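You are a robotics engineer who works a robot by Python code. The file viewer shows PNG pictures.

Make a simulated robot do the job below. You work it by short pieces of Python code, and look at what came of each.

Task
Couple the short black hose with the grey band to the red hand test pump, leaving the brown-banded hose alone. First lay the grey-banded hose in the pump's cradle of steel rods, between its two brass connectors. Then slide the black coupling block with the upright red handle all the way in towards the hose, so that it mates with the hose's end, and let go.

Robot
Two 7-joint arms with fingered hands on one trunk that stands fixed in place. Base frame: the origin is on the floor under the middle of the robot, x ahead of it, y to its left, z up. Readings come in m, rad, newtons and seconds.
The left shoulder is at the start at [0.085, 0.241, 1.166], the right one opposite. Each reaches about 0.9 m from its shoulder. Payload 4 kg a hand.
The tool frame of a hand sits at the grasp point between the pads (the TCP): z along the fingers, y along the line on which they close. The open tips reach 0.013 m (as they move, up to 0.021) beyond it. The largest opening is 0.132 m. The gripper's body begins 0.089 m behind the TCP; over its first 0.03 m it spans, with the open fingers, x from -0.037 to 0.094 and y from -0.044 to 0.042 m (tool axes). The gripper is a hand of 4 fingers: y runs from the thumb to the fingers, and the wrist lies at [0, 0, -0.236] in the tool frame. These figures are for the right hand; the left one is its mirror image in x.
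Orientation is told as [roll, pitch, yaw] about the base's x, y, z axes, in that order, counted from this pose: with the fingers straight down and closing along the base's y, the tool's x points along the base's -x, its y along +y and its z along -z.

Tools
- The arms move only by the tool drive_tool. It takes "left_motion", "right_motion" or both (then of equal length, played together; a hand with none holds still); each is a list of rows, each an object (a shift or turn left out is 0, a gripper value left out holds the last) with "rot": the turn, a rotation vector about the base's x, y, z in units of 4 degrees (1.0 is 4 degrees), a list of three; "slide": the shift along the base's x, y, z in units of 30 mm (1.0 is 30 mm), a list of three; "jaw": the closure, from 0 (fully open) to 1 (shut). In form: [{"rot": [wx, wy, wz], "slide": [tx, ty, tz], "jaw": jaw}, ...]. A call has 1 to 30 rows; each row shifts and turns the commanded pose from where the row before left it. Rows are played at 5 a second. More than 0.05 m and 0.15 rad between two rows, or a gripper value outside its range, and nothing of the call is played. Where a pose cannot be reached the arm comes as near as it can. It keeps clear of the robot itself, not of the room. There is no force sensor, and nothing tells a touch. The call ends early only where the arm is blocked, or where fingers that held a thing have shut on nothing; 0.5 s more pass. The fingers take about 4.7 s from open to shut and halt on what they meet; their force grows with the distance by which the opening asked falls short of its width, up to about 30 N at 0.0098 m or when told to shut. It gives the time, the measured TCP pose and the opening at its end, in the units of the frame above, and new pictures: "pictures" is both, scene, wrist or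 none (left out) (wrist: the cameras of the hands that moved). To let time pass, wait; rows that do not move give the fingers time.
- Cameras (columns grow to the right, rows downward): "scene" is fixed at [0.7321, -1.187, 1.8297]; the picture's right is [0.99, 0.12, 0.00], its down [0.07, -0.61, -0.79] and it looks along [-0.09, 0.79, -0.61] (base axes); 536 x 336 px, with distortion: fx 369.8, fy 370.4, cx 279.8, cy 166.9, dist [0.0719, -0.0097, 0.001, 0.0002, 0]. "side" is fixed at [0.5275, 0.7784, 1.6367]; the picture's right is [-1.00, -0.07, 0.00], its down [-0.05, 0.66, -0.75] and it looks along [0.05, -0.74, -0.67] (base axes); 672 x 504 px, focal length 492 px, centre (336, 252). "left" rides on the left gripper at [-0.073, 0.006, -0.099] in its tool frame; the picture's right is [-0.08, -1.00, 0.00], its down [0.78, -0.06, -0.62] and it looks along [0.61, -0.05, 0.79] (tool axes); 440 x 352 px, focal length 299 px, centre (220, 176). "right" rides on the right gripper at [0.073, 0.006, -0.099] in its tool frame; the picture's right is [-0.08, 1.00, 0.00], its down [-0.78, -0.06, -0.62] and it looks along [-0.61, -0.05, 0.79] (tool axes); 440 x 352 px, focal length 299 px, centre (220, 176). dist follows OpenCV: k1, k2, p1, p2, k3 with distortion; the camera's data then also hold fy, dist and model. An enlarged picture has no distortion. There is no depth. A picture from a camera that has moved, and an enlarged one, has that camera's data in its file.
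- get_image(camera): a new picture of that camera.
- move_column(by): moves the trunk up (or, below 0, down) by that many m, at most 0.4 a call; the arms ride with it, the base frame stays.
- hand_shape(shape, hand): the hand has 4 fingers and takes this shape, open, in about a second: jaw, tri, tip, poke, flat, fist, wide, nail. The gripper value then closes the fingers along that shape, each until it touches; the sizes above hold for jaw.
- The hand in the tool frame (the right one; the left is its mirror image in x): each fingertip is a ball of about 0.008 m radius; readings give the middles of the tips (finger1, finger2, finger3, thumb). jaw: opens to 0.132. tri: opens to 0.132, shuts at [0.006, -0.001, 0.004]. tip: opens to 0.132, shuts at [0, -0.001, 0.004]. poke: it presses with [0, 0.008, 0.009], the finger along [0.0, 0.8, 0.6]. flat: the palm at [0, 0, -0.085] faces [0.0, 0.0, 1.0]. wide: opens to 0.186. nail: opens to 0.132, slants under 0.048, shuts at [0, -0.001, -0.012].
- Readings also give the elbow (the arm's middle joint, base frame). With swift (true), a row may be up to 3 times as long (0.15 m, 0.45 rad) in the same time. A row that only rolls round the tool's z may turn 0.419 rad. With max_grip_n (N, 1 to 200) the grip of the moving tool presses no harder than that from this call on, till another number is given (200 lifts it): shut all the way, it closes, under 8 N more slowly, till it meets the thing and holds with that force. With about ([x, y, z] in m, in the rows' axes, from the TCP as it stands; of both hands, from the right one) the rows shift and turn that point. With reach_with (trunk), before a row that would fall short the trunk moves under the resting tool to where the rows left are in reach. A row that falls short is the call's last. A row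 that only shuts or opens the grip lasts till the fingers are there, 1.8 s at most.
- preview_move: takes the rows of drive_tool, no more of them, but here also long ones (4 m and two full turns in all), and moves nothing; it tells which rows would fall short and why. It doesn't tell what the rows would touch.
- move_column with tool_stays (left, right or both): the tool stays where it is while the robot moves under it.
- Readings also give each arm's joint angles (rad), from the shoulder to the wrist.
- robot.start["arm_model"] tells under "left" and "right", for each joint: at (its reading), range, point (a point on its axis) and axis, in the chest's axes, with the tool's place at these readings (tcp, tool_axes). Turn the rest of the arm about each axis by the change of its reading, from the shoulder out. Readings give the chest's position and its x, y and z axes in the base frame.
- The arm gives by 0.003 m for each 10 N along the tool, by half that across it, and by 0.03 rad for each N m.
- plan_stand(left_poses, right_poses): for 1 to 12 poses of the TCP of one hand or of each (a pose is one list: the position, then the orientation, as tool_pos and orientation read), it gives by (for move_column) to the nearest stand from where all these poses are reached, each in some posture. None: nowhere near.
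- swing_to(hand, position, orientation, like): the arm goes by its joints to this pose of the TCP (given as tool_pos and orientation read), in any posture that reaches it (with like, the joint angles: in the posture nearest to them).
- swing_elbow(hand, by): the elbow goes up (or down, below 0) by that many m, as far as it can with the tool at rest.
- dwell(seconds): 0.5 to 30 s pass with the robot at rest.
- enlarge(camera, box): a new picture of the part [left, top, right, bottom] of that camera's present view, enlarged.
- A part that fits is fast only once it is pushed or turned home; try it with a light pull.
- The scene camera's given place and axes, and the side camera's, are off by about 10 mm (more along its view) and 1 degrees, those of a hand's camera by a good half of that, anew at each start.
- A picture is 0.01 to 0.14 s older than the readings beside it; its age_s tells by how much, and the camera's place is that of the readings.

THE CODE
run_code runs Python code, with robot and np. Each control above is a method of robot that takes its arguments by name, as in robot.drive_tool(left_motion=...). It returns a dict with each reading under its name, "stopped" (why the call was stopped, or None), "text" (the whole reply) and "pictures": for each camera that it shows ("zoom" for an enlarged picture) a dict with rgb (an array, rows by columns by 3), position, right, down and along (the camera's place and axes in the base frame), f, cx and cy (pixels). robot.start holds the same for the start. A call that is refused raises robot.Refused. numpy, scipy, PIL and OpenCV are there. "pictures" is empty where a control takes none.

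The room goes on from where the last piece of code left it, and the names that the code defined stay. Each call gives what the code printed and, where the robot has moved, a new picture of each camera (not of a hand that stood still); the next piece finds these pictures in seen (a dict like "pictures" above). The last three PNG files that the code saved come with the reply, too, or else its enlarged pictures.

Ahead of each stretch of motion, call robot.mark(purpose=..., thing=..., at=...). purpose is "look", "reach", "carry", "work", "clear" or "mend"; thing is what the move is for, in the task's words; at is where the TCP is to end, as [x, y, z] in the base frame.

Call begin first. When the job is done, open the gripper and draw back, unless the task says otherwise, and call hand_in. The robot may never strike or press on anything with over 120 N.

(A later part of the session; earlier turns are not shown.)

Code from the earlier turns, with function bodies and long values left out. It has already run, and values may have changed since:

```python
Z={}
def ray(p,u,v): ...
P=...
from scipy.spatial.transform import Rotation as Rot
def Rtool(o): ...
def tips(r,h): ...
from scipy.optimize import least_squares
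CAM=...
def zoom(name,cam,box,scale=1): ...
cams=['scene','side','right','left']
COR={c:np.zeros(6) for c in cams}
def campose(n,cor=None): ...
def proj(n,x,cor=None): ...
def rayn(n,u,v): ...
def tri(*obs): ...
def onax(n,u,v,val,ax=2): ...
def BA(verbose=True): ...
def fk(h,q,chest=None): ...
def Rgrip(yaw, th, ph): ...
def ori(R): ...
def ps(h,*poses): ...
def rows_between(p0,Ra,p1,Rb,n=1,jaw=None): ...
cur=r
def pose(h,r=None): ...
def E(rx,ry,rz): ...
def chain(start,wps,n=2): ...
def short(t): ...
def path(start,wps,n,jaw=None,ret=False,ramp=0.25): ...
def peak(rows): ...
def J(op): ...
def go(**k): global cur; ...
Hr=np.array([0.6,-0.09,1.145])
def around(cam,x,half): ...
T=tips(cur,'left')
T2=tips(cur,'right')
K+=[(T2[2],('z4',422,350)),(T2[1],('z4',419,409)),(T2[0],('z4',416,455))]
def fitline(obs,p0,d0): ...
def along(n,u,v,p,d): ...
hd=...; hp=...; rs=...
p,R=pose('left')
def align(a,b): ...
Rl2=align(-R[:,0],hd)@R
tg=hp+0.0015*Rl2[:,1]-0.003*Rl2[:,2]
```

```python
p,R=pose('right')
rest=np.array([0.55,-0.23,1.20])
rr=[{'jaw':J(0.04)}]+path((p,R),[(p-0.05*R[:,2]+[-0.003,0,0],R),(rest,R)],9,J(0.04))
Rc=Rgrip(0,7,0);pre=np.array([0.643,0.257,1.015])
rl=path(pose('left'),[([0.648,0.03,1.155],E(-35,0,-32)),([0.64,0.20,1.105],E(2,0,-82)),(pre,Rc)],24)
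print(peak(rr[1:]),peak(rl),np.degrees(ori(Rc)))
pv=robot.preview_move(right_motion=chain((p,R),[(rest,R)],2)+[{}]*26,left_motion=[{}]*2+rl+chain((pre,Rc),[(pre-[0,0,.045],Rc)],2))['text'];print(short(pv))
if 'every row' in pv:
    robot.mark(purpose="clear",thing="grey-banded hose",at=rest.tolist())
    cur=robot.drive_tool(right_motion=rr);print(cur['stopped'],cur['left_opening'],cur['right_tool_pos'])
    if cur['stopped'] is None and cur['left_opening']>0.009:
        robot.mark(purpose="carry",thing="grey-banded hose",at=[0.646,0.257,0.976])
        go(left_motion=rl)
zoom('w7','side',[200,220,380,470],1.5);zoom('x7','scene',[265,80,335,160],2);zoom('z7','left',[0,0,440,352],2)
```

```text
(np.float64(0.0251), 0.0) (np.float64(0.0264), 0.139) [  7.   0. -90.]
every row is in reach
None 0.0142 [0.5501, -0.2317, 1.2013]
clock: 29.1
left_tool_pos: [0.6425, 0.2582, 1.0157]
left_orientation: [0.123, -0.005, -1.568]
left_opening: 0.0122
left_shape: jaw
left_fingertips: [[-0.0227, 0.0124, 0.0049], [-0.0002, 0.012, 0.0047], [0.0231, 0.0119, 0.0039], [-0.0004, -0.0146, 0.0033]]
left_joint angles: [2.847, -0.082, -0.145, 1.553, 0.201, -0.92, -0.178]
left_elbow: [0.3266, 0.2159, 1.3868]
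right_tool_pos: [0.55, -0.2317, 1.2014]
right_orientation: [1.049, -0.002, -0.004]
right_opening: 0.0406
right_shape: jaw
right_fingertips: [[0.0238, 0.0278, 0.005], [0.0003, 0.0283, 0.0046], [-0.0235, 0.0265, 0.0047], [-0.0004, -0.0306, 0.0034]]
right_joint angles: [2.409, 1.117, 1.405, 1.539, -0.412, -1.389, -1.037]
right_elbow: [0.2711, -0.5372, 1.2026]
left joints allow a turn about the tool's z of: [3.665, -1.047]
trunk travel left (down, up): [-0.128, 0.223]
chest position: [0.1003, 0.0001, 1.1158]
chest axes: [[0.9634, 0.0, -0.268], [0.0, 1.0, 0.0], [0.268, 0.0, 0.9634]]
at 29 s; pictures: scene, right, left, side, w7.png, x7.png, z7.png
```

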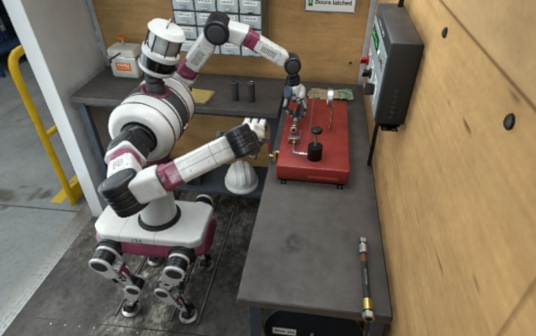

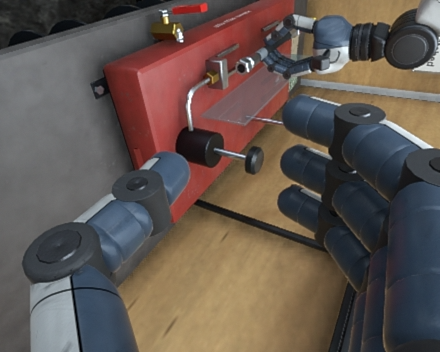

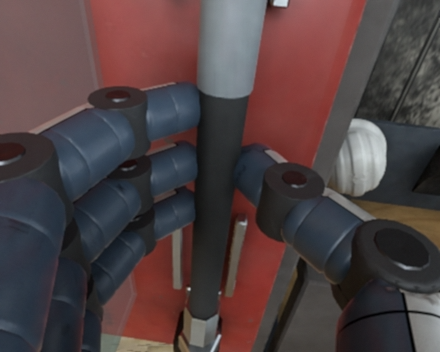

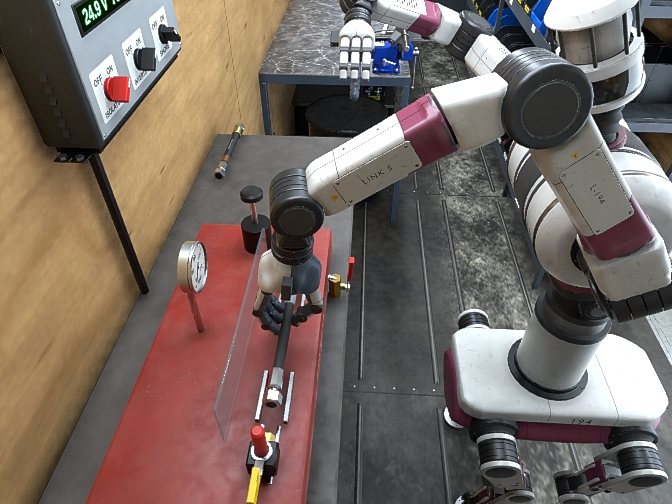

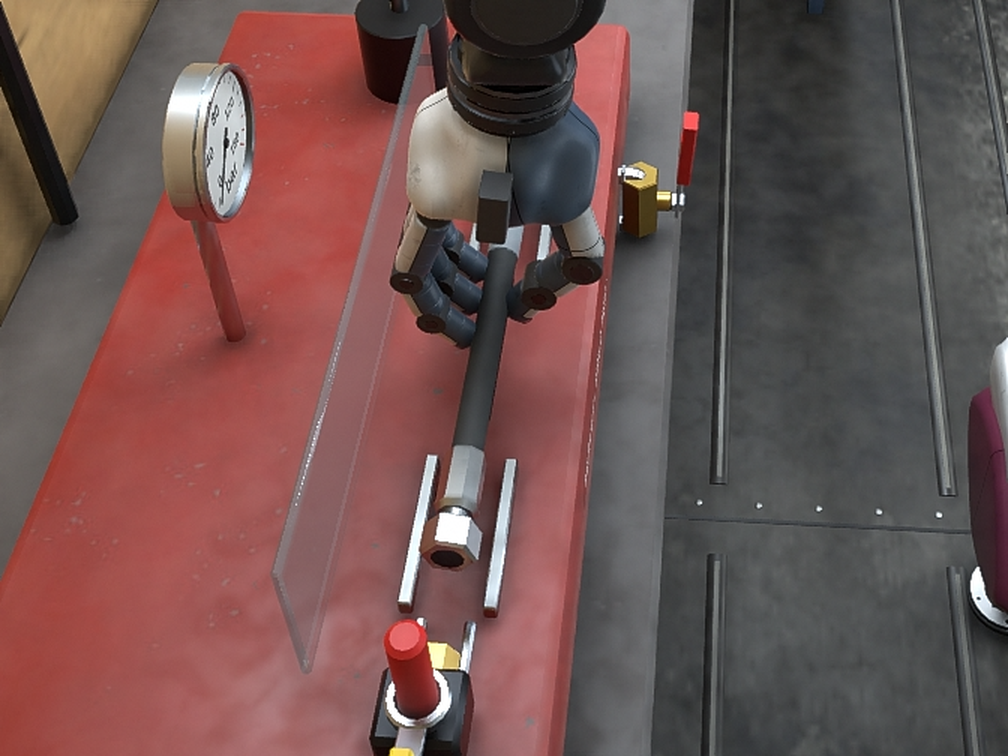

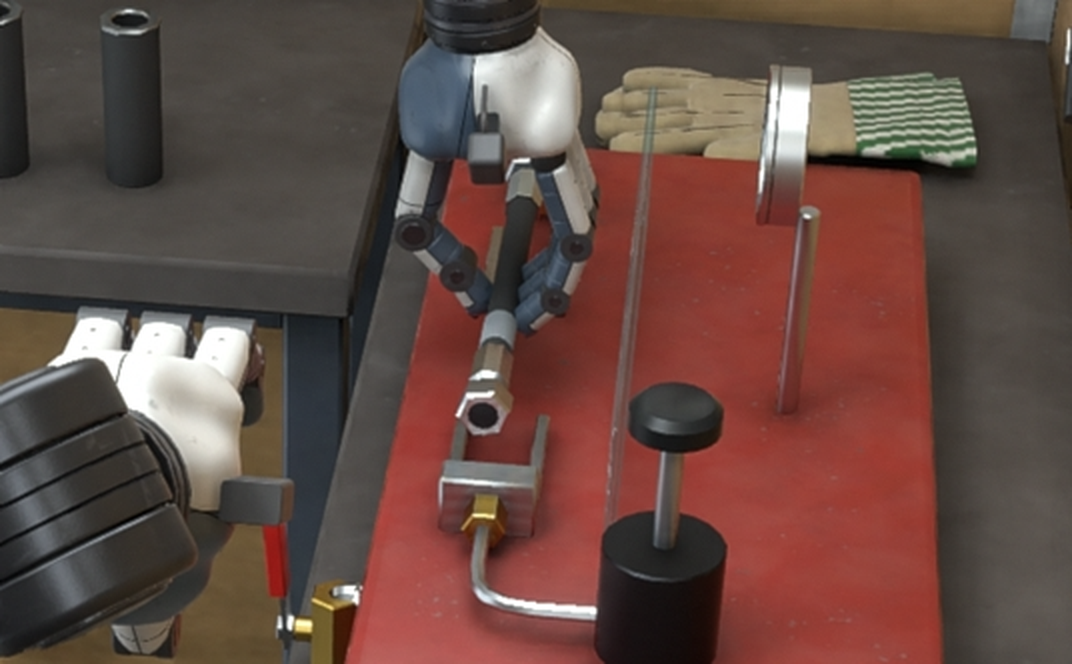

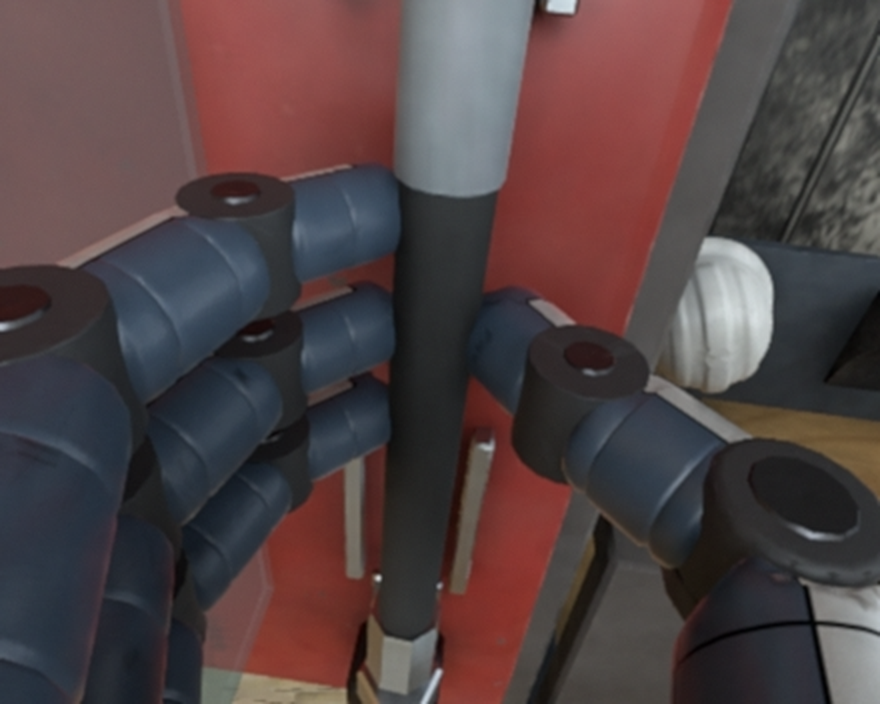

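```python
zoom('w8','side',[225,290,335,430],1.5);zoom('y8','right',[190,10,320,114],2.2);zoom('x8','scene',[272,100,322,150],2)
```

```text
at 29 s; pictures: w8.png, y8.png, x8.png
```

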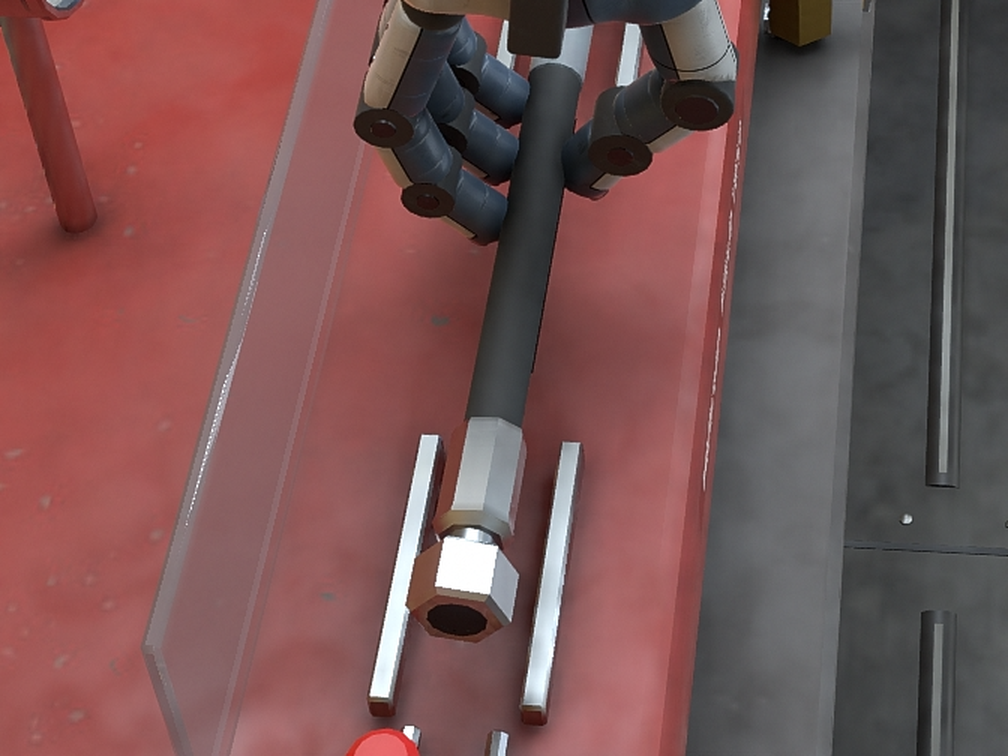

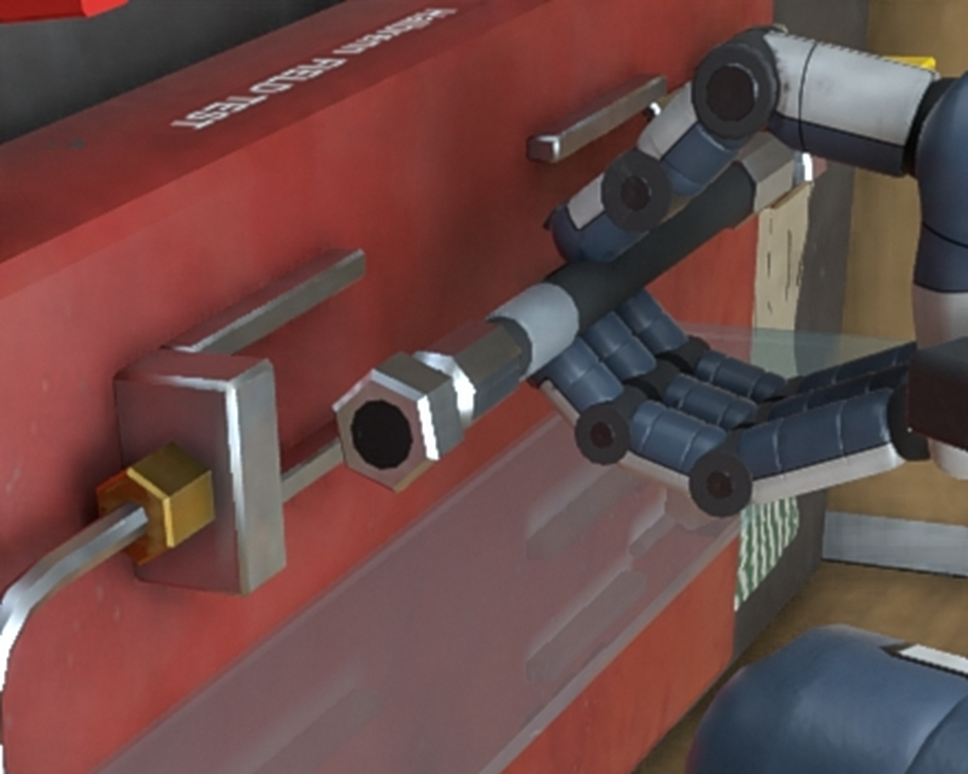

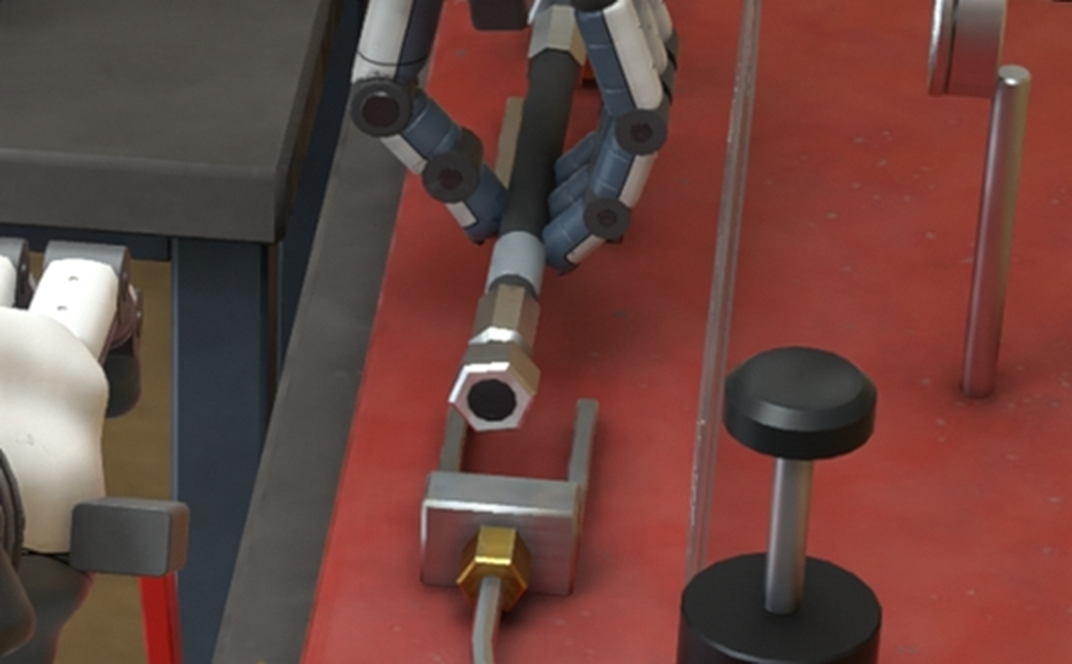

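```python
import inspect
cams+=['r8','l7','r4'];COR['r8']=COR['right'].copy();COR['l7']=COR['left'].copy();COR['r4']=COR['right'].copy();CAM['y8']='r8';CAM['z7']='l7';CAM['y4']='r4'
K=[k for k in K if k[1][0] not in('z4','x4')]
for k,ob in (('fix top -x-y',('y8',234,385)),('fix top +x-y',('y8',246,590)),('fix top -x+y',('y8',269,364)),('fix top +x+y',('y8',285,563)),('rod2 -x,+y end',('y8',362,261)),('rod -x, -y end',('y8',553,149)),('rod -x, +y end',('y8',663,85)),
  ('rod -x, -y end',('z7',484,446)),('rod -x, +y end',('z7',457,594)),('rod +x, +y end',('z7',354,578)),('rod2 -x,+y end',('z7',562,13)),('guard bot +y',('z7',270,590))):
    P[k]+=(ob,)
T=tips(cur,'left')
K+=[(T[0],('z7',364,207)),(T[3],('z7',513,332)),(T[0],('w8',512,100)),(T[1],('w8',500,157)),(T[2],('w8',489,217)),(T[3],('w8',585,168)),(T[0],('x8',560,246)),(T[3],('x8',488,215))]
def BA(verbose=True):
    nc=6*len(cams);keys=list(P);X0=np.concatenate([np.concatenate([COR[c] for c in cams])]+[tri(*P[k])[0] for k in keys])
    def res(X):
        cor={c:X[6*i:6*i+6] for i,c in enumerate(cams)};r=[];cp={}
        for c in cams:
            s=1 if c in('scene','side') else .7
            r+=list(cor[c]/(s*np.array([.007,.007,.012,.011,.011,.011])))
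        def e(x,ob,sig):
            n,u,v=ob
            if n not in cp: cp[n]=campose(n,cor)
            o,R=cp[n];d=R.T@(x-o);p=Z[n];dist=np.linalg.norm(d)
            return list((d[:2]/d[2]-np.array([u-p['cx'],v-p['cy']])/p['f'])*dist/np.hypot(sig,.0006*dist))
        for x,ob in K: r+=e(x,ob,.002)
        for i,k in enumerate(keys):
            for ob in P[k]: r+=e(X[nc+3*i:nc+3+3*i],ob,.0006)
        return np.array(r)
    s=least_squares(res,X0,loss='soft_l1',f_scale=2,x_scale=0.01,max_nfev=30)
    for i,c in enumerate(cams): COR[c]=s.x[6*i:6*i+6]
    print(COR,s.cost)
BA()
for k in P:
    if any(w in k for w in('rod','fix','guard','rail','handle')): print(k,*tri(*P[k]))
obs=[('x8',491,400),('y8',381,433),('w8',456,619),('w8',555,80),('w8',497,415),('x8',523,228),('x8',553,65),('y8',563,297),('y8',738,192),('z7',448,190),('z7',407,620)]
hp,hd,rs=fitline(obs,pose('left')[0],[0,1,0]);print(hp,hd,rs)
sB=[along(*o,hp,hd) for o in obs[:2]];sA=along(*obs[2],hp,hd);print(sB,sA,'B',hp+hd*np.mean(sB),'A',hp+hd*sA)
zr=np.mean([tri(*P[k])[0][2] for k in P if 'rod' in k]);print('rod top',zr,'block face',onax('v',373,306,zr),onax('v',601,316,zr))
yf=onax('v',373,306,zr)[1];print('deck',onax('v',485,340,yf,1))
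yB=(hp+hd*np.mean(sB))[1];print('hex',onax('x8',450,399,yB,1),onax('x8',532,398,yB,1),onax('y8',371,371,yB,1),onax('y8',395,491,yB,1))
yA=(hp+hd*sA)[1];print('hexA',onax('w8',408,612,yA,1),onax('w8',506,626,yA,1))
print('knuckle',onax('x8',667,131,hp[1]-0.033,1),onax('w8',355,122,hp[1]+0.033,1))
```

```text
{'scene': array([ 0.0017,  0.0082, -0.0086,  0.0106,  0.006 , -0.0109]), 'side': array([-0.0018, -0.0027, -0.0028, -0.0088,  0.0054,  0.0047]), 'right': array([-0.0051, -0.0013, -0.0032,  0.0003, -0.0043,  0.0039]), 'left': array([-0., -0.,  0.,  0.,  0., -0.]), 'r8': array([-0.0061,  0.001 , -0.0085,  0.0101, -0.0021, -0.0043]), 'l7': array([0.0013, 0.0007, 0.0092, 0.0045, 0.0002, 0.0007]), 'r4': array([-0.0007,  0.0001, -0.0061,  0.0105, -0.0125, -0.0061])} 53.86497721348715
rod -x, -y end [0.6261 0.3304 0.9705] [0.0004, 0.0006, 0.0002, 0.0005]
rod +x, -y end [0.6681 0.3309 0.9711] [0.0001, 0.0001]
rod -x, +y end [0.6256 0.4145 0.9712] [0.0002, 0.0009, 0.0002, 0.0005]
rod +x, +y end [0.6679 0.4148 0.9711] [0.0005, 0.0003, 0.0005]
rod2 -x,+y end [0.6256 0.2084 0.9707] [0.0001, 0.0007, 0.0004, 0.0003]
rod2 +x,+y end [0.6679 0.2083 0.9709] [0.0001, 0.0001]
handle top [0.6475 0.476  1.056 ] [0.0004, 0.0006, 0.0003]
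fix top -x-y [0.6244 0.105  0.9925] [0.0001, 0.0004, 0.0005]
fix top +x-y [0.6709 0.105  0.9926] [0.0001, 0.0004, 0.0005]
fix top -x+y [0.6244 0.1214 0.9922] [0.0006, 0.0007, 0.0002]
fix top +x+y [0.6704 0.1219 0.9928] [0.0004, 0.0004, 0.0004]
rail -x end [0.6349 0.4206 0.9661] [0.0002, 0.0002]
rail +x end [0.6594 0.4209 0.9661] [0.0003, 0.0003]
brassfix [0.6463 0.0918 0.9826] [0.0014, 0.002, 0.0019, 0.0006]
guard top +y [0.71   0.4474 1.0498] [0.0002, 0.0005, 0.0005]
guard bot -y [0.7095 0.0721 0.9647] [0.0015, 0.0007, 0.0008]
guard bot +y [0.7094 0.4479 0.964 ] [0.0003, 0.0001, 0.0004]
[0.6416 0.2582 1.0145] [0.0049 0.9999 0.0135] [-0.0002  0.0009  0.0004  0.0006 -0.0005  0.      0.0001 -0.0019  0.0008
  0.0001 -0.0004]
[np.float64(-0.12324834134678772), np.float64(-0.12376520272622042)] 0.15852167539652404 B [0.641  0.1347 1.0129] A [0.6424 0.4167 1.0167]
rod top 0.9709075115729031 block face [0.6678 0.1247 0.9709] [0.6261 0.1247 0.9709]
deck [0.6477 0.1247 0.9633]
hex [0.6279 0.1347 1.0123] [0.6538 0.1347 1.0149] [0.6281 0.1347 1.0112] [0.6549 0.1347 1.0164]
hexA [0.6552 0.4167 1.0189] [0.6299 0.4167 1.0147]
knuckle [0.6879 0.2252 1.0638] [0.6875 0.2912 1.0651]
at 29 s; pictures: none, as the robot has not moved
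```

```python
p,R=pose('left')
R2=Rot.from_euler('xzy',[-0.6,0.28,4],degrees=True).as_matrix()@R;print(np.degrees(ori(R2)))
tg=p+[0.0048,-0.007,-0.038]
robot.mark(purpose="carry",thing="grey-banded hose",at=tg.tolist())
go(left_motion=path((p,R),[(p+[0.0044,-0.0055,-0.022],R2),(tg,R2)],9))
zoom('w9','side',[225,290,335,450],1.5);zoom('y9','right',[180,10,310,114],2.2);zoom('x9','scene',[272,100,322,150],2)
```

```text
[  3.0454  -0.8536 -89.499 ]
clock: 31.2
left_tool_pos: [0.6479, 0.252, 0.976]
left_orientation: [0.059, -0.012, -1.567]
left_opening: 0.0122
left_shape: jaw
left_fingertips: [[-0.0227, 0.0124, 0.0049], [-0.0002, 0.012, 0.0047], [0.0226, 0.0125, 0.0034], [-0.0004, -0.0146, 0.0033]]
left_joint angles: [2.744, -0.08, -0.134, 1.499, 0.202, -0.934, -0.164]
left_elbow: [0.3561, 0.2152, 1.3627]
right_tool_pos: [0.55, -0.2316, 1.2014]
right_orientation: [1.049, -0.002, -0.004]
right_opening: 0.0406
right_shape: jaw
right_fingertips: [[0.0238, 0.0278, 0.005], [0.0003, 0.0283, 0.0046], [-0.0235, 0.0265, 0.0047], [-0.0004, -0.0306, 0.0034]]
right_joint angles: [2.409, 1.117, 1.405, 1.539, -0.412, -1.389, -1.037]
right_elbow: [0.2688, -0.534, 1.2024]
left joints allow a turn about the tool's z of: [3.665, -1.222]
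trunk travel left (down, up): [-0.128, 0.223]
chest position: [0.1002, 0.0001, 1.1158]
chest axes: [[0.9634, 0.0, -0.268], [0.0, 1.0, -0.0001], [0.268, 0.0001, 0.9634]]
at 31 s; pictures: scene, left, side, w9.png, y9.png, x9.png
```

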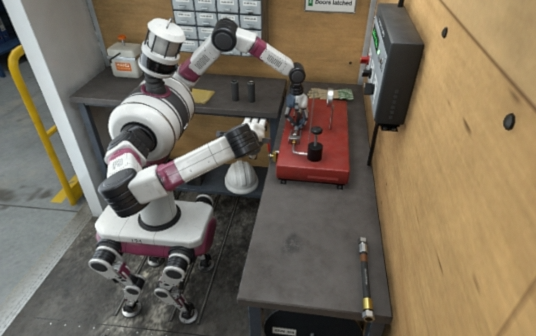

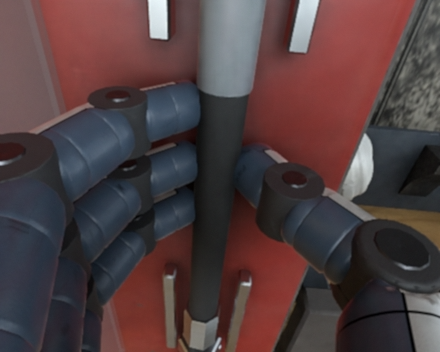

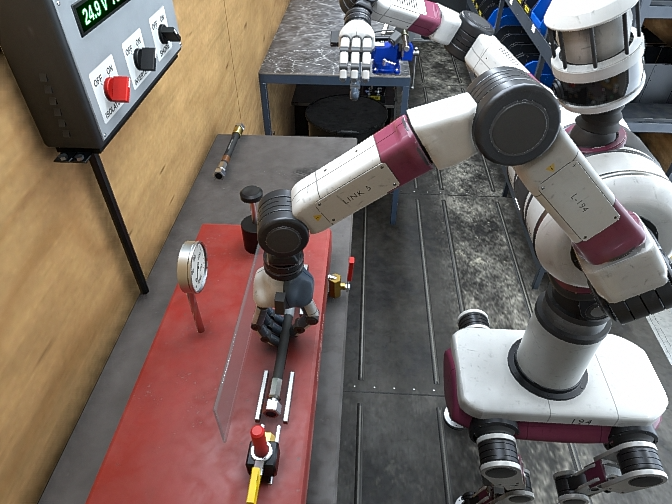

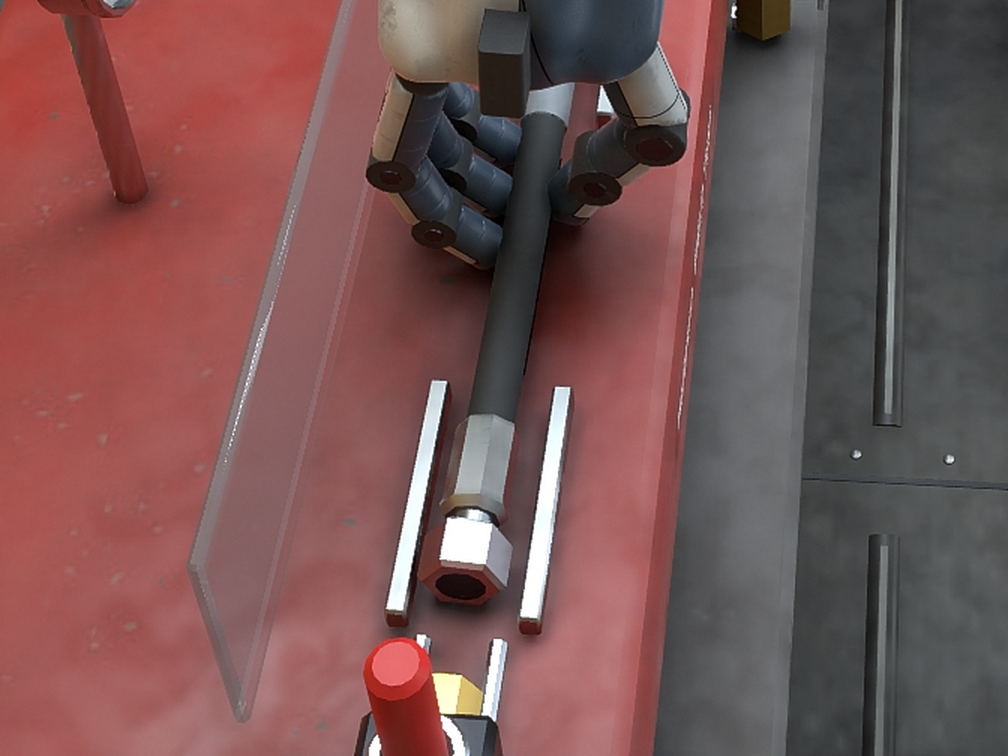

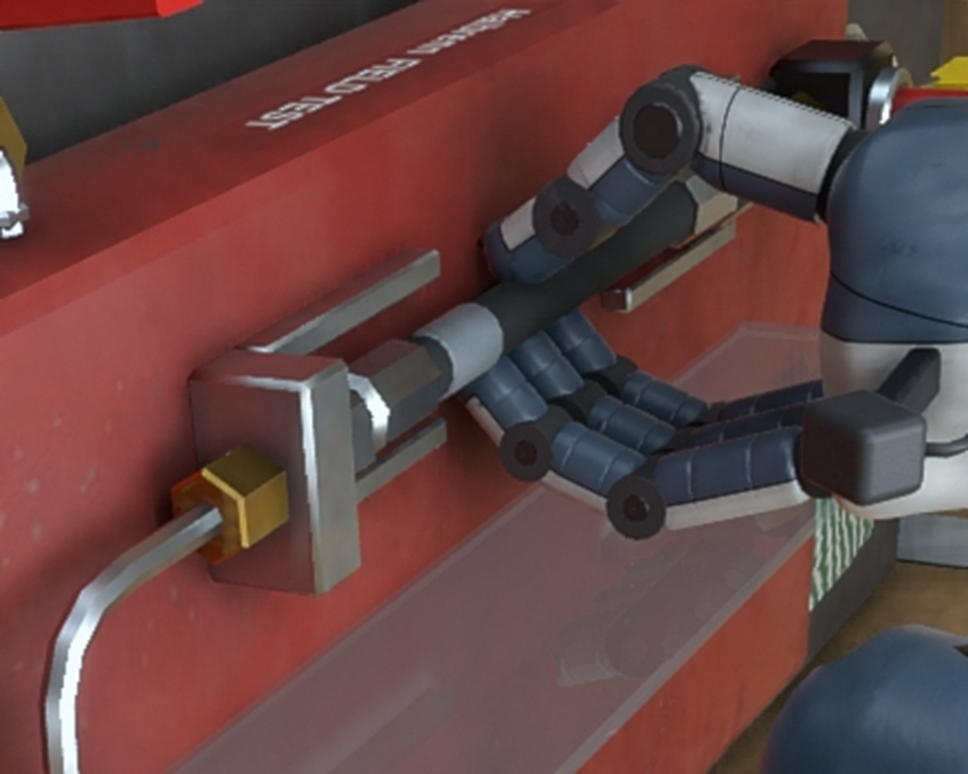

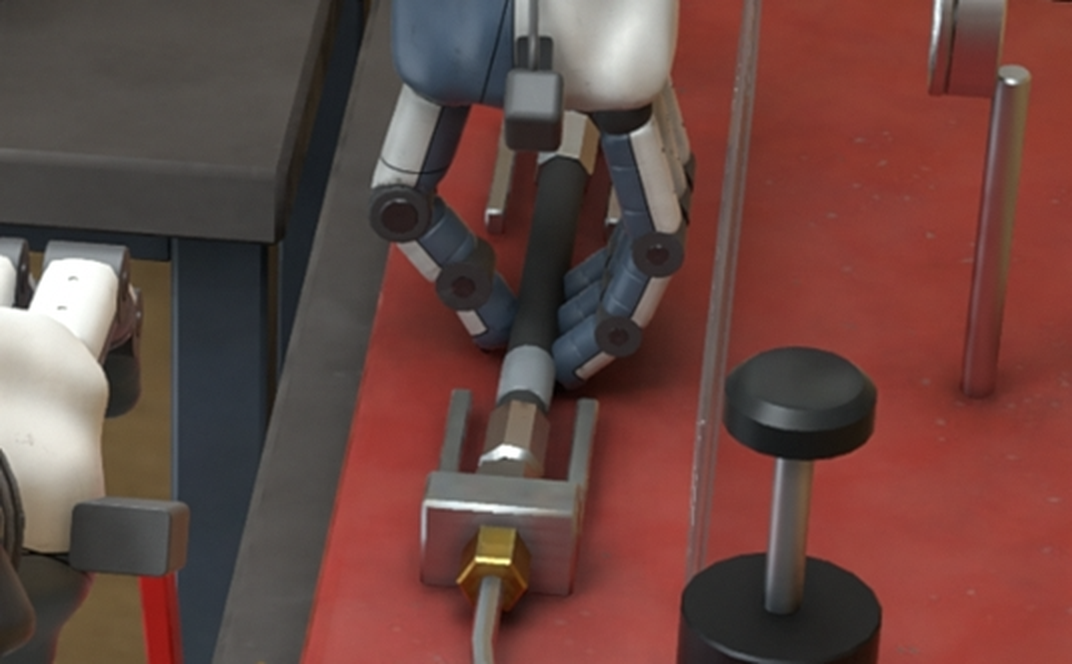

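```python
print('lever end',tri(('g',230,495),('y4',651,18)),tri(('g',246,495),('y8',934,60)))
print('lever on x',[onax('g',*uv,0.6475,0) for uv in((262,309),(229,494),(280,275))])
print('collar',tri(('g',292,218),('i',259,107)),'top',tri(*P['handle top']))
print('block front',tri(('g',372,172),('i',234,123)),tri(('g',237,168),('i',280,126)),'brass',tri(('g',340,121),('i',246,145)))
print('hose A face',onax('w9',460,586,0.975))
zoom('w10','side',[215,400,325,504],1.5)
```

```text
lever end (array([0.6469, 0.5494, 1.0199]), [0.0003, 0.0003]) (array([0.6431, 0.5491, 1.0198]), [0.0, 0.0])
lever on x [array([0.6475, 0.5065, 1.0177]), array([0.6475, 0.5481, 1.0169]), array([0.6475, 0.4913, 1.0025])]
collar (array([0.6471, 0.4767, 1.0022]), [0.0, 0.0]) top (array([0.6475, 0.476 , 1.056 ]), [0.0004, 0.0006, 0.0003])
block front (array([0.6301, 0.4605, 0.9959]), [0.0001, 0.0001]) (array([0.6644, 0.4614, 0.9956]), [0.0002, 0.0002]) brass (array([0.6413, 0.443 , 0.9877]), [0.0005, 0.0005])
hose A face [0.6486 0.4078 0.975 ]
at 31 s; pictures: w10.png
```

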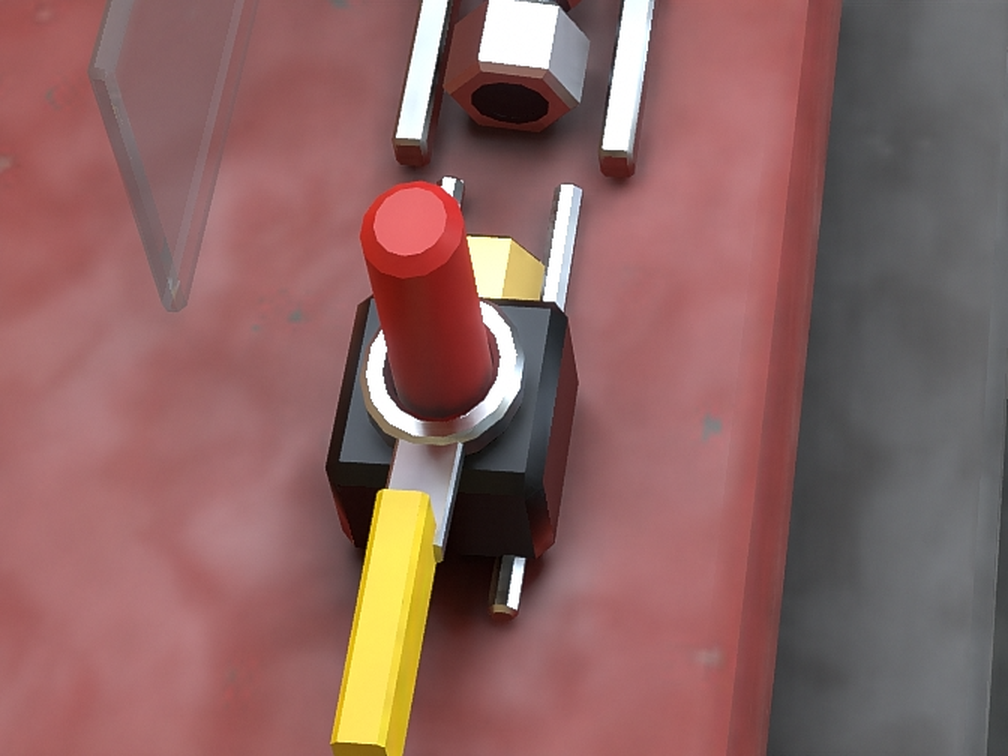

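```python
p,R=pose('left');Rh=E(0,0,0);Hd=np.array([0.6475,0.477,1.043])
up=p+[-0.005,0.004,0.06]
n=28
rows,poses=path((p,R),[(up,R),([0.638,0.31,1.10],E(2,0,-70)),([0.645,0.45,1.105],E(0,0,-8)),(Hd+[0,0,0.035],Rh),(Hd,Rh)],n,[J(0.03)]*7+[J(0.045)]*(n-7),ret=True,ramp=0.2)
print(peak(rows))
for q,Q in poses: print(q,np.degrees(ori(Q)).round(0))
pv=robot.preview_move(left_motion=rows+chain((Hd,Rh),[(Hd-[0,.055,0],Rh)],2))['text'];print(short(pv))
```

```text
(np.float64(0.0209), 0.097)
[0.6479 0.252  0.976 ] [  3.  -1. -90.]
[0.6477 0.252  0.9786] [  3.  -1. -90.]
[0.647  0.2521 0.9864] [  3.  -1. -90.]
[0.646  0.2526 0.9991] [  3.  -1. -90.]
[0.6446 0.2537 1.0156] [  3.  -1. -90.]
[0.6431 0.2556 1.0335] [  3.  -1. -90.]
[0.6417 0.2607 1.0518] [  3.  -1. -89.]
[0.6402 0.2711 1.0699] [  3.  -1. -85.]
[0.6391 0.2846 1.0854] [  3.  -0. -80.]
[0.6382 0.2988 1.0961] [  2.  -0. -74.]
[0.638  0.3115 1.1001] [  2.   0. -69.]
[0.6381 0.323  1.101 ] [  2.   0. -65.]
[0.6383 0.3344 1.1018] [  2.   0. -60.]
[0.6387 0.3458 1.1025] [  1.   0. -54.]
[0.6391 0.3572 1.103 ] [  1.   0. -49.]
[0.6397 0.3687 1.1035] [  1.   0. -43.]
[0.6403 0.3802 1.104 ] [  1.   0. -38.]
[0.641  0.3918 1.1043] [  1.  -0. -32.]
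[0.6418 0.4035 1.1046] [  0.  -0. -27.]
[0.6426 0.4154 1.1048] [  0.  -0. -22.]
[0.6434 0.4275 1.1049] [  0.  -0. -16.]
[0.6443 0.4398 1.105 ] [  0.  -0. -12.]
[0.6452 0.4526 1.1046] [-0.  0. -7.]
[0.6467 0.4692 1.0936] [-0.  0. -2.]
[0.6475 0.477  1.079 ] [-0.  0. -0.]
[0.6475 0.477  1.0657] [ 0.  0. -0.]
[0.6475 0.477  1.0536] [ 0.  0. -0.]
[0.6475 0.477  1.0457] [ 0.  0. -0.]
[0.6475 0.477  1.043 ] [ 0.  0. -0.]
every row is in reach
at 31 s; pictures: scene, side
```

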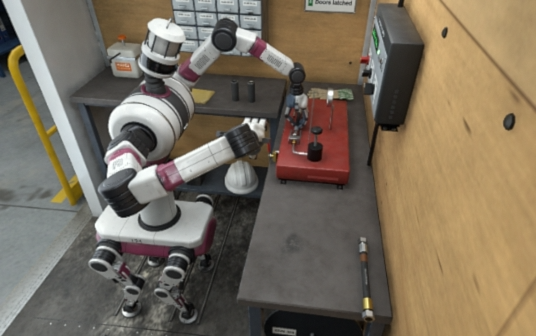

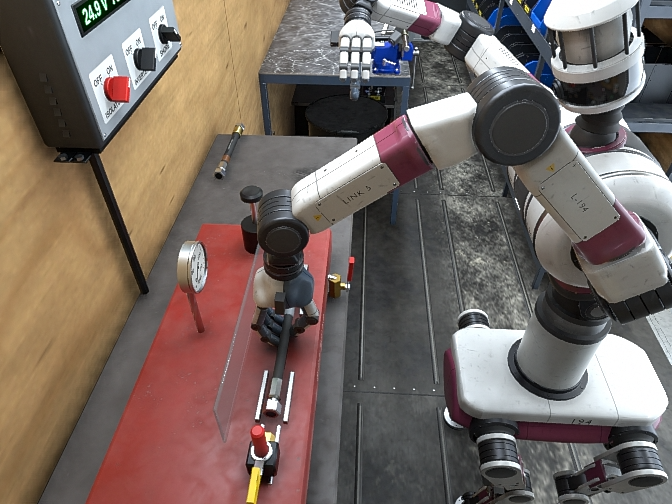

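```python
robot.mark(purpose="clear",thing="grey-banded hose",at=p.tolist())
cur=robot.drive_tool(left_motion=[{'jaw':J(0.03)}]);print(cur['stopped'],cur['left_opening'],cur['left_tool_pos'])
if cur['stopped'] is None and cur['left_opening']>0.025:
    robot.mark(purpose="reach",thing="red handle of the coupling block",at=Hd.tolist())
    go(left_motion=rows)
zoom('y11','right',[180,0,320,112],2.2);zoom('x11','scene',[272,75,332,150],2);zoom('z11','left',[0,0,440,352],2)
```

```text
None 0.0305 [0.6477, 0.252, 0.9759]
clock: 38.5
left_tool_pos: [0.6461, 0.477, 1.0441]
left_orientation: [-0.007, 0.002, -0.005]
left_opening: 0.0456
left_shape: jaw
left_fingertips: [[-0.0228, 0.0301, 0.0053], [-0.0001, 0.0306, 0.0047], [0.0228, 0.0304, 0.0048], [-0.0001, -0.0324, 0.0029]]
left_joint angles: [2.578, 0.12, -0.651, 1.04, 0.41, -1.361, 0.93]
left_elbow: [0.3862, 0.3013, 1.3196]
right_tool_pos: [0.5498, -0.2317, 1.2015]
right_orientation: [1.049, -0.002, -0.004]
right_opening: 0.0406
right_shape: jaw
right_fingertips: [[0.0238, 0.0278, 0.005], [0.0003, 0.0283, 0.0046], [-0.0235, 0.0265, 0.0047], [-0.0004, -0.0306, 0.0034]]
right_joint angles: [2.409, 1.117, 1.405, 1.539, -0.412, -1.388, -1.037]
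right_elbow: [0.2701, -0.5316, 1.2032]
left joints allow a turn about the tool's z of: [4.538, -2.269]
trunk travel left (down, up): [-0.128, 0.223]
chest position: [0.1, 0.0, 1.1159]
chest axes: [[0.9635, 0.0, -0.2676], [0.0, 1.0, 0.0], [0.2676, 0.0, 0.9635]]
at 39 s; pictures: scene, left, side, y11.png, x11.png, z11.png
```

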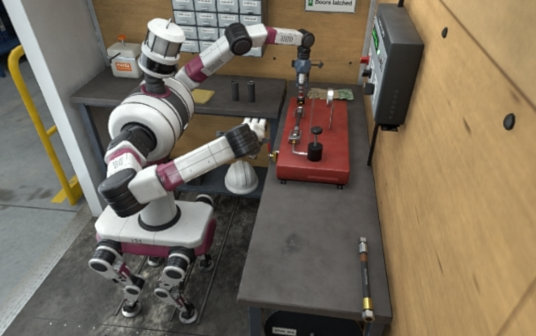

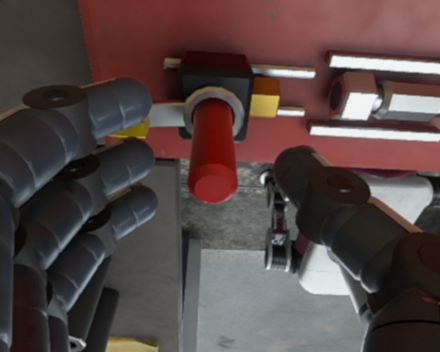

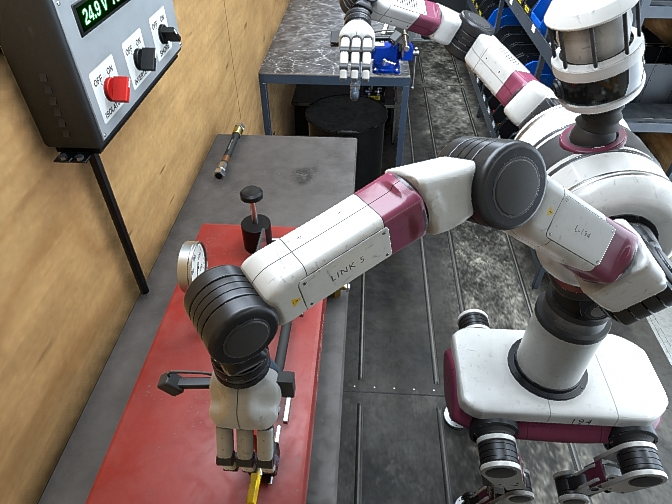

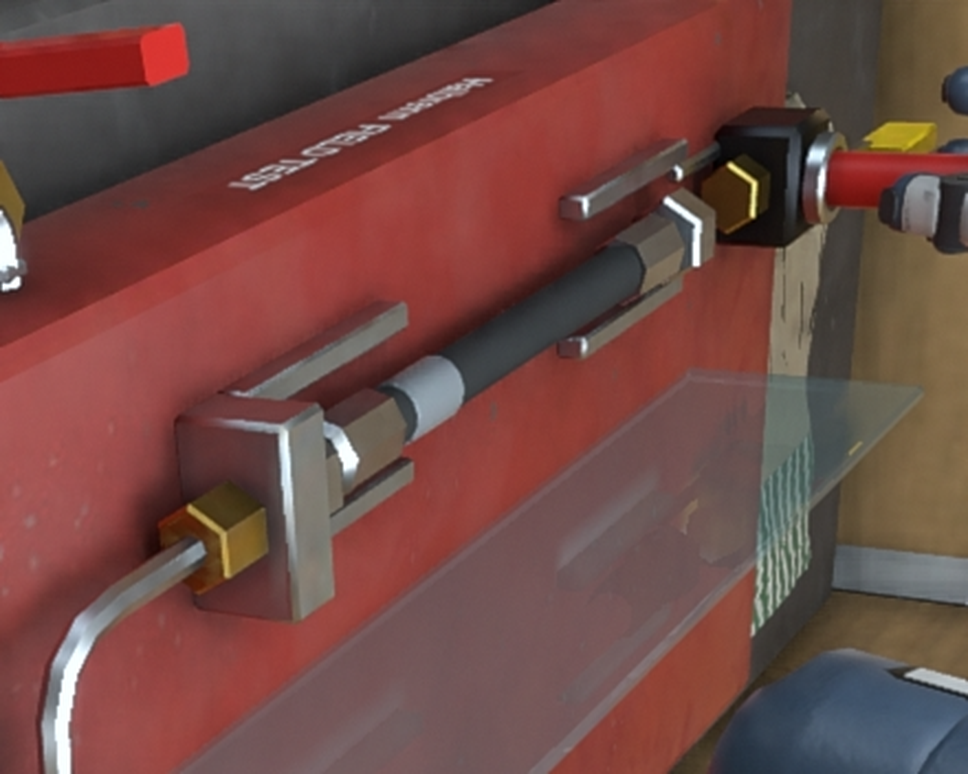

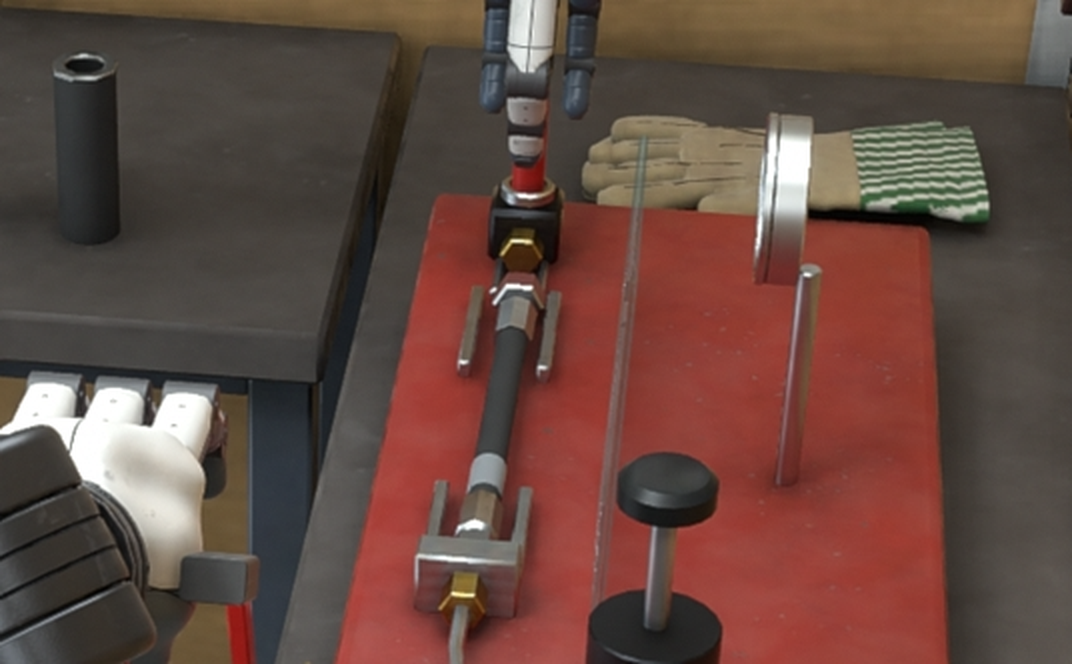

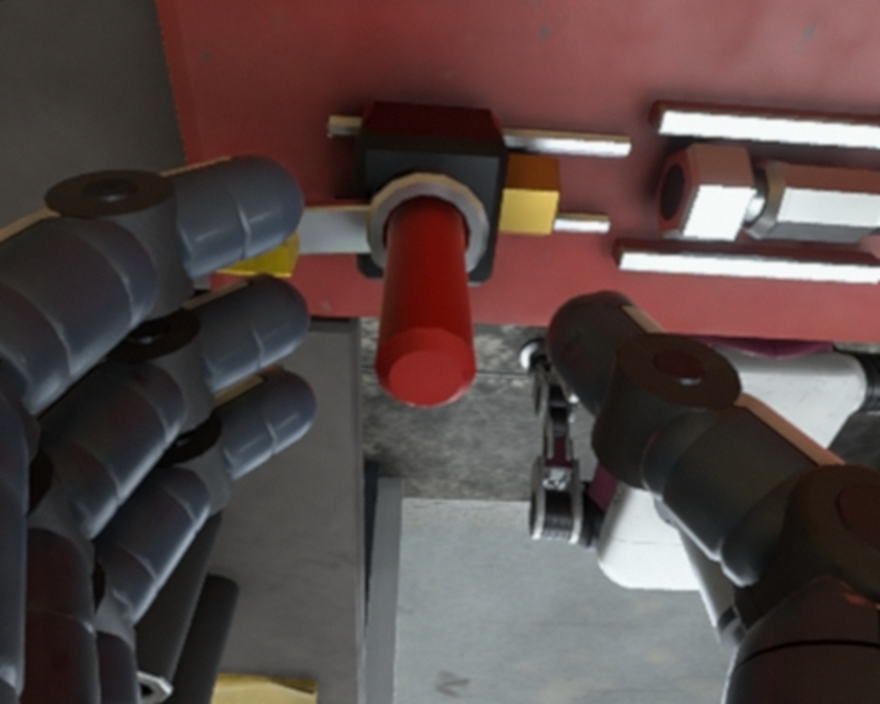

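```python
cur=robot.drive_tool(left_motion=[{'slide':[0.0014/0.03,0,0],'jaw':1.0},{'jaw':1.0},{'jaw':1.0}]);print(cur['stopped'],cur['left_opening'],cur['left_tool_pos'],cur['left_fingertips'])
zoom('z12','left',[0,0,440,352],2)
if cur['stopped'] is None and 0.008<cur['left_opening']<0.019:
    p,R=pose('left')
    robot.mark(purpose="work",thing="black coupling block with the red handle",at=(p-[0,0.042,0]).tolist())
    go(left_motion=path((p,R),[(p-[0,0.042,0],R)],10))
    zoom('y13','right',[180,0,320,112],2.2);zoom('z13','left',[0,0,440,352],2)
```

```text
None 0.0221 [0.6478, 0.4775, 1.045] [[-0.0232, 0.0184, 0.0045], [-0.0006, 0.0187, 0.0051], [0.0234, 0.0183, 0.0057], [-0.0004, -0.021, 0.0034]]
at 40 s; pictures: scene, left, side, z12.png
```

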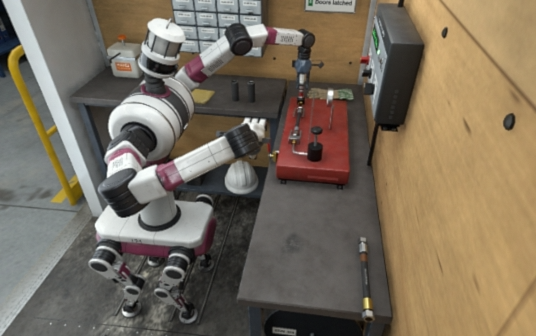

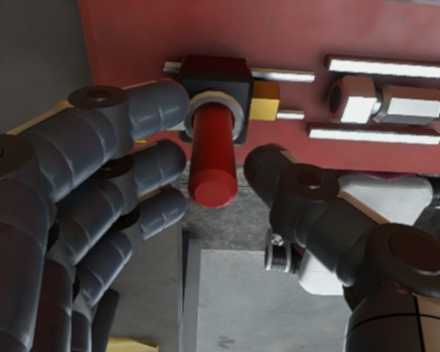

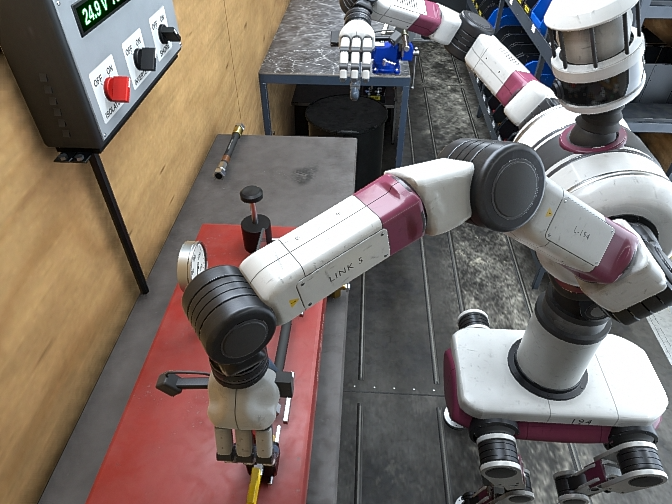

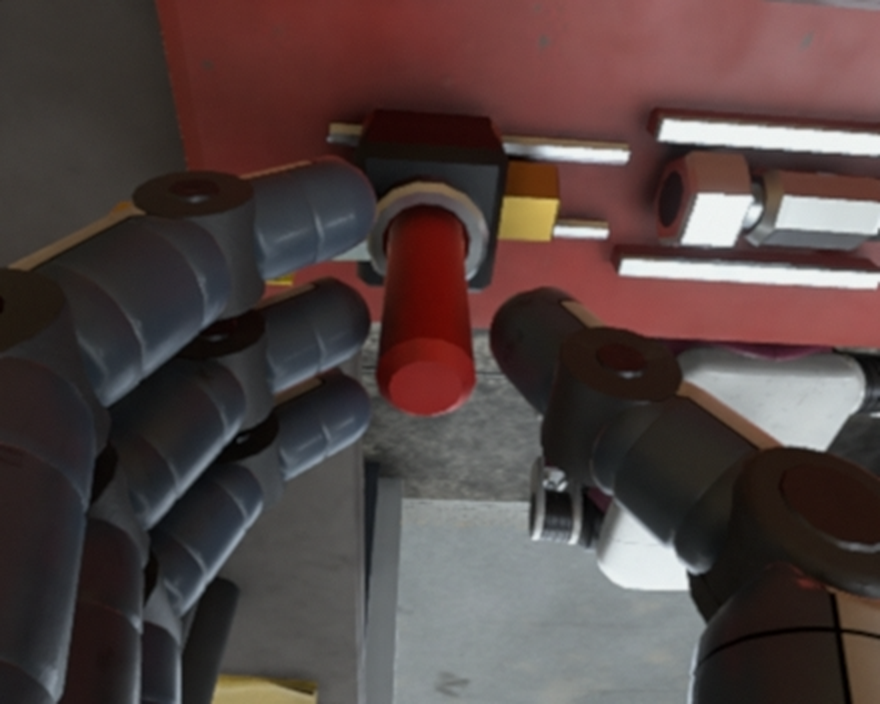

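```python
cur=robot.drive_tool(left_motion=[{'jaw':1.0}]);print(cur['stopped'],cur['left_opening'],cur['left_tool_pos'],cur['left_fingertips'])
zoom('z12','left',[0,0,440,352],2)
if cur['stopped'] is None and 0.008<cur['left_opening']<0.019:
    p,R=pose('left')
    robot.mark(purpose="work",thing="black coupling block with the red handle",at=(p-[0,0.042,0]).tolist())
    go(left_motion=path((p,R),[(p-[0,0.042,0],R)],10))
    zoom('y13','right',[180,0,320,112],2.2);zoom('z13','left',[0,0,440,352],2)
```

```text
None 0.0091 [0.6478, 0.4775, 1.0451] [[-0.0231, 0.0065, 0.0043], [-0.0003, 0.0173, 0.0052], [0.0229, 0.0052, 0.0049], [0.0006, -0.0166, 0.0044]]
clock: 42.9
left_tool_pos: [0.6486, 0.4364, 1.0439]
left_orientation: [-0.002, -0.001, -0.002]
left_opening: 0.0013
left_shape: jaw
left_fingertips: [[-0.0229, -0.0125, -0.0018], [-0.0002, 0.0218, 0.0059], [0.0234, -0.0123, -0.0024], [-0.0006, -0.0069, 0.0004]]
left_joint angles: [2.613, 0.035, -0.625, 1.136, 0.428, -1.321, 0.969]
left_elbow: [0.3789, 0.2713, 1.3338]
right_tool_pos: [0.5499, -0.2313, 1.2014]
right_orientation: [1.049, -0.002, -0.004]
right_opening: 0.0406
right_shape: jaw
right_fingertips: [[0.0238, 0.0278, 0.005], [0.0003, 0.0283, 0.0046], [-0.0235, 0.0265, 0.0047], [-0.0004, -0.0306, 0.0034]]
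right_joint angles: [2.409, 1.117, 1.405, 1.539, -0.412, -1.389, -1.037]
right_elbow: [0.2701, -0.5316, 1.2032]
left joints allow a turn about the tool's z of: [4.712, -2.269]
trunk travel left (down, up): [-0.128, 0.223]
chest position: [0.1001, 0.0003, 1.1159]
chest axes: [[0.9635, -0.0001, -0.2677], [0.0, 1.0, -0.0003], [0.2677, 0.0003, 0.9635]]
at 43 s; pictures: scene, left, side, z12.png, y13.png, z13.png
```

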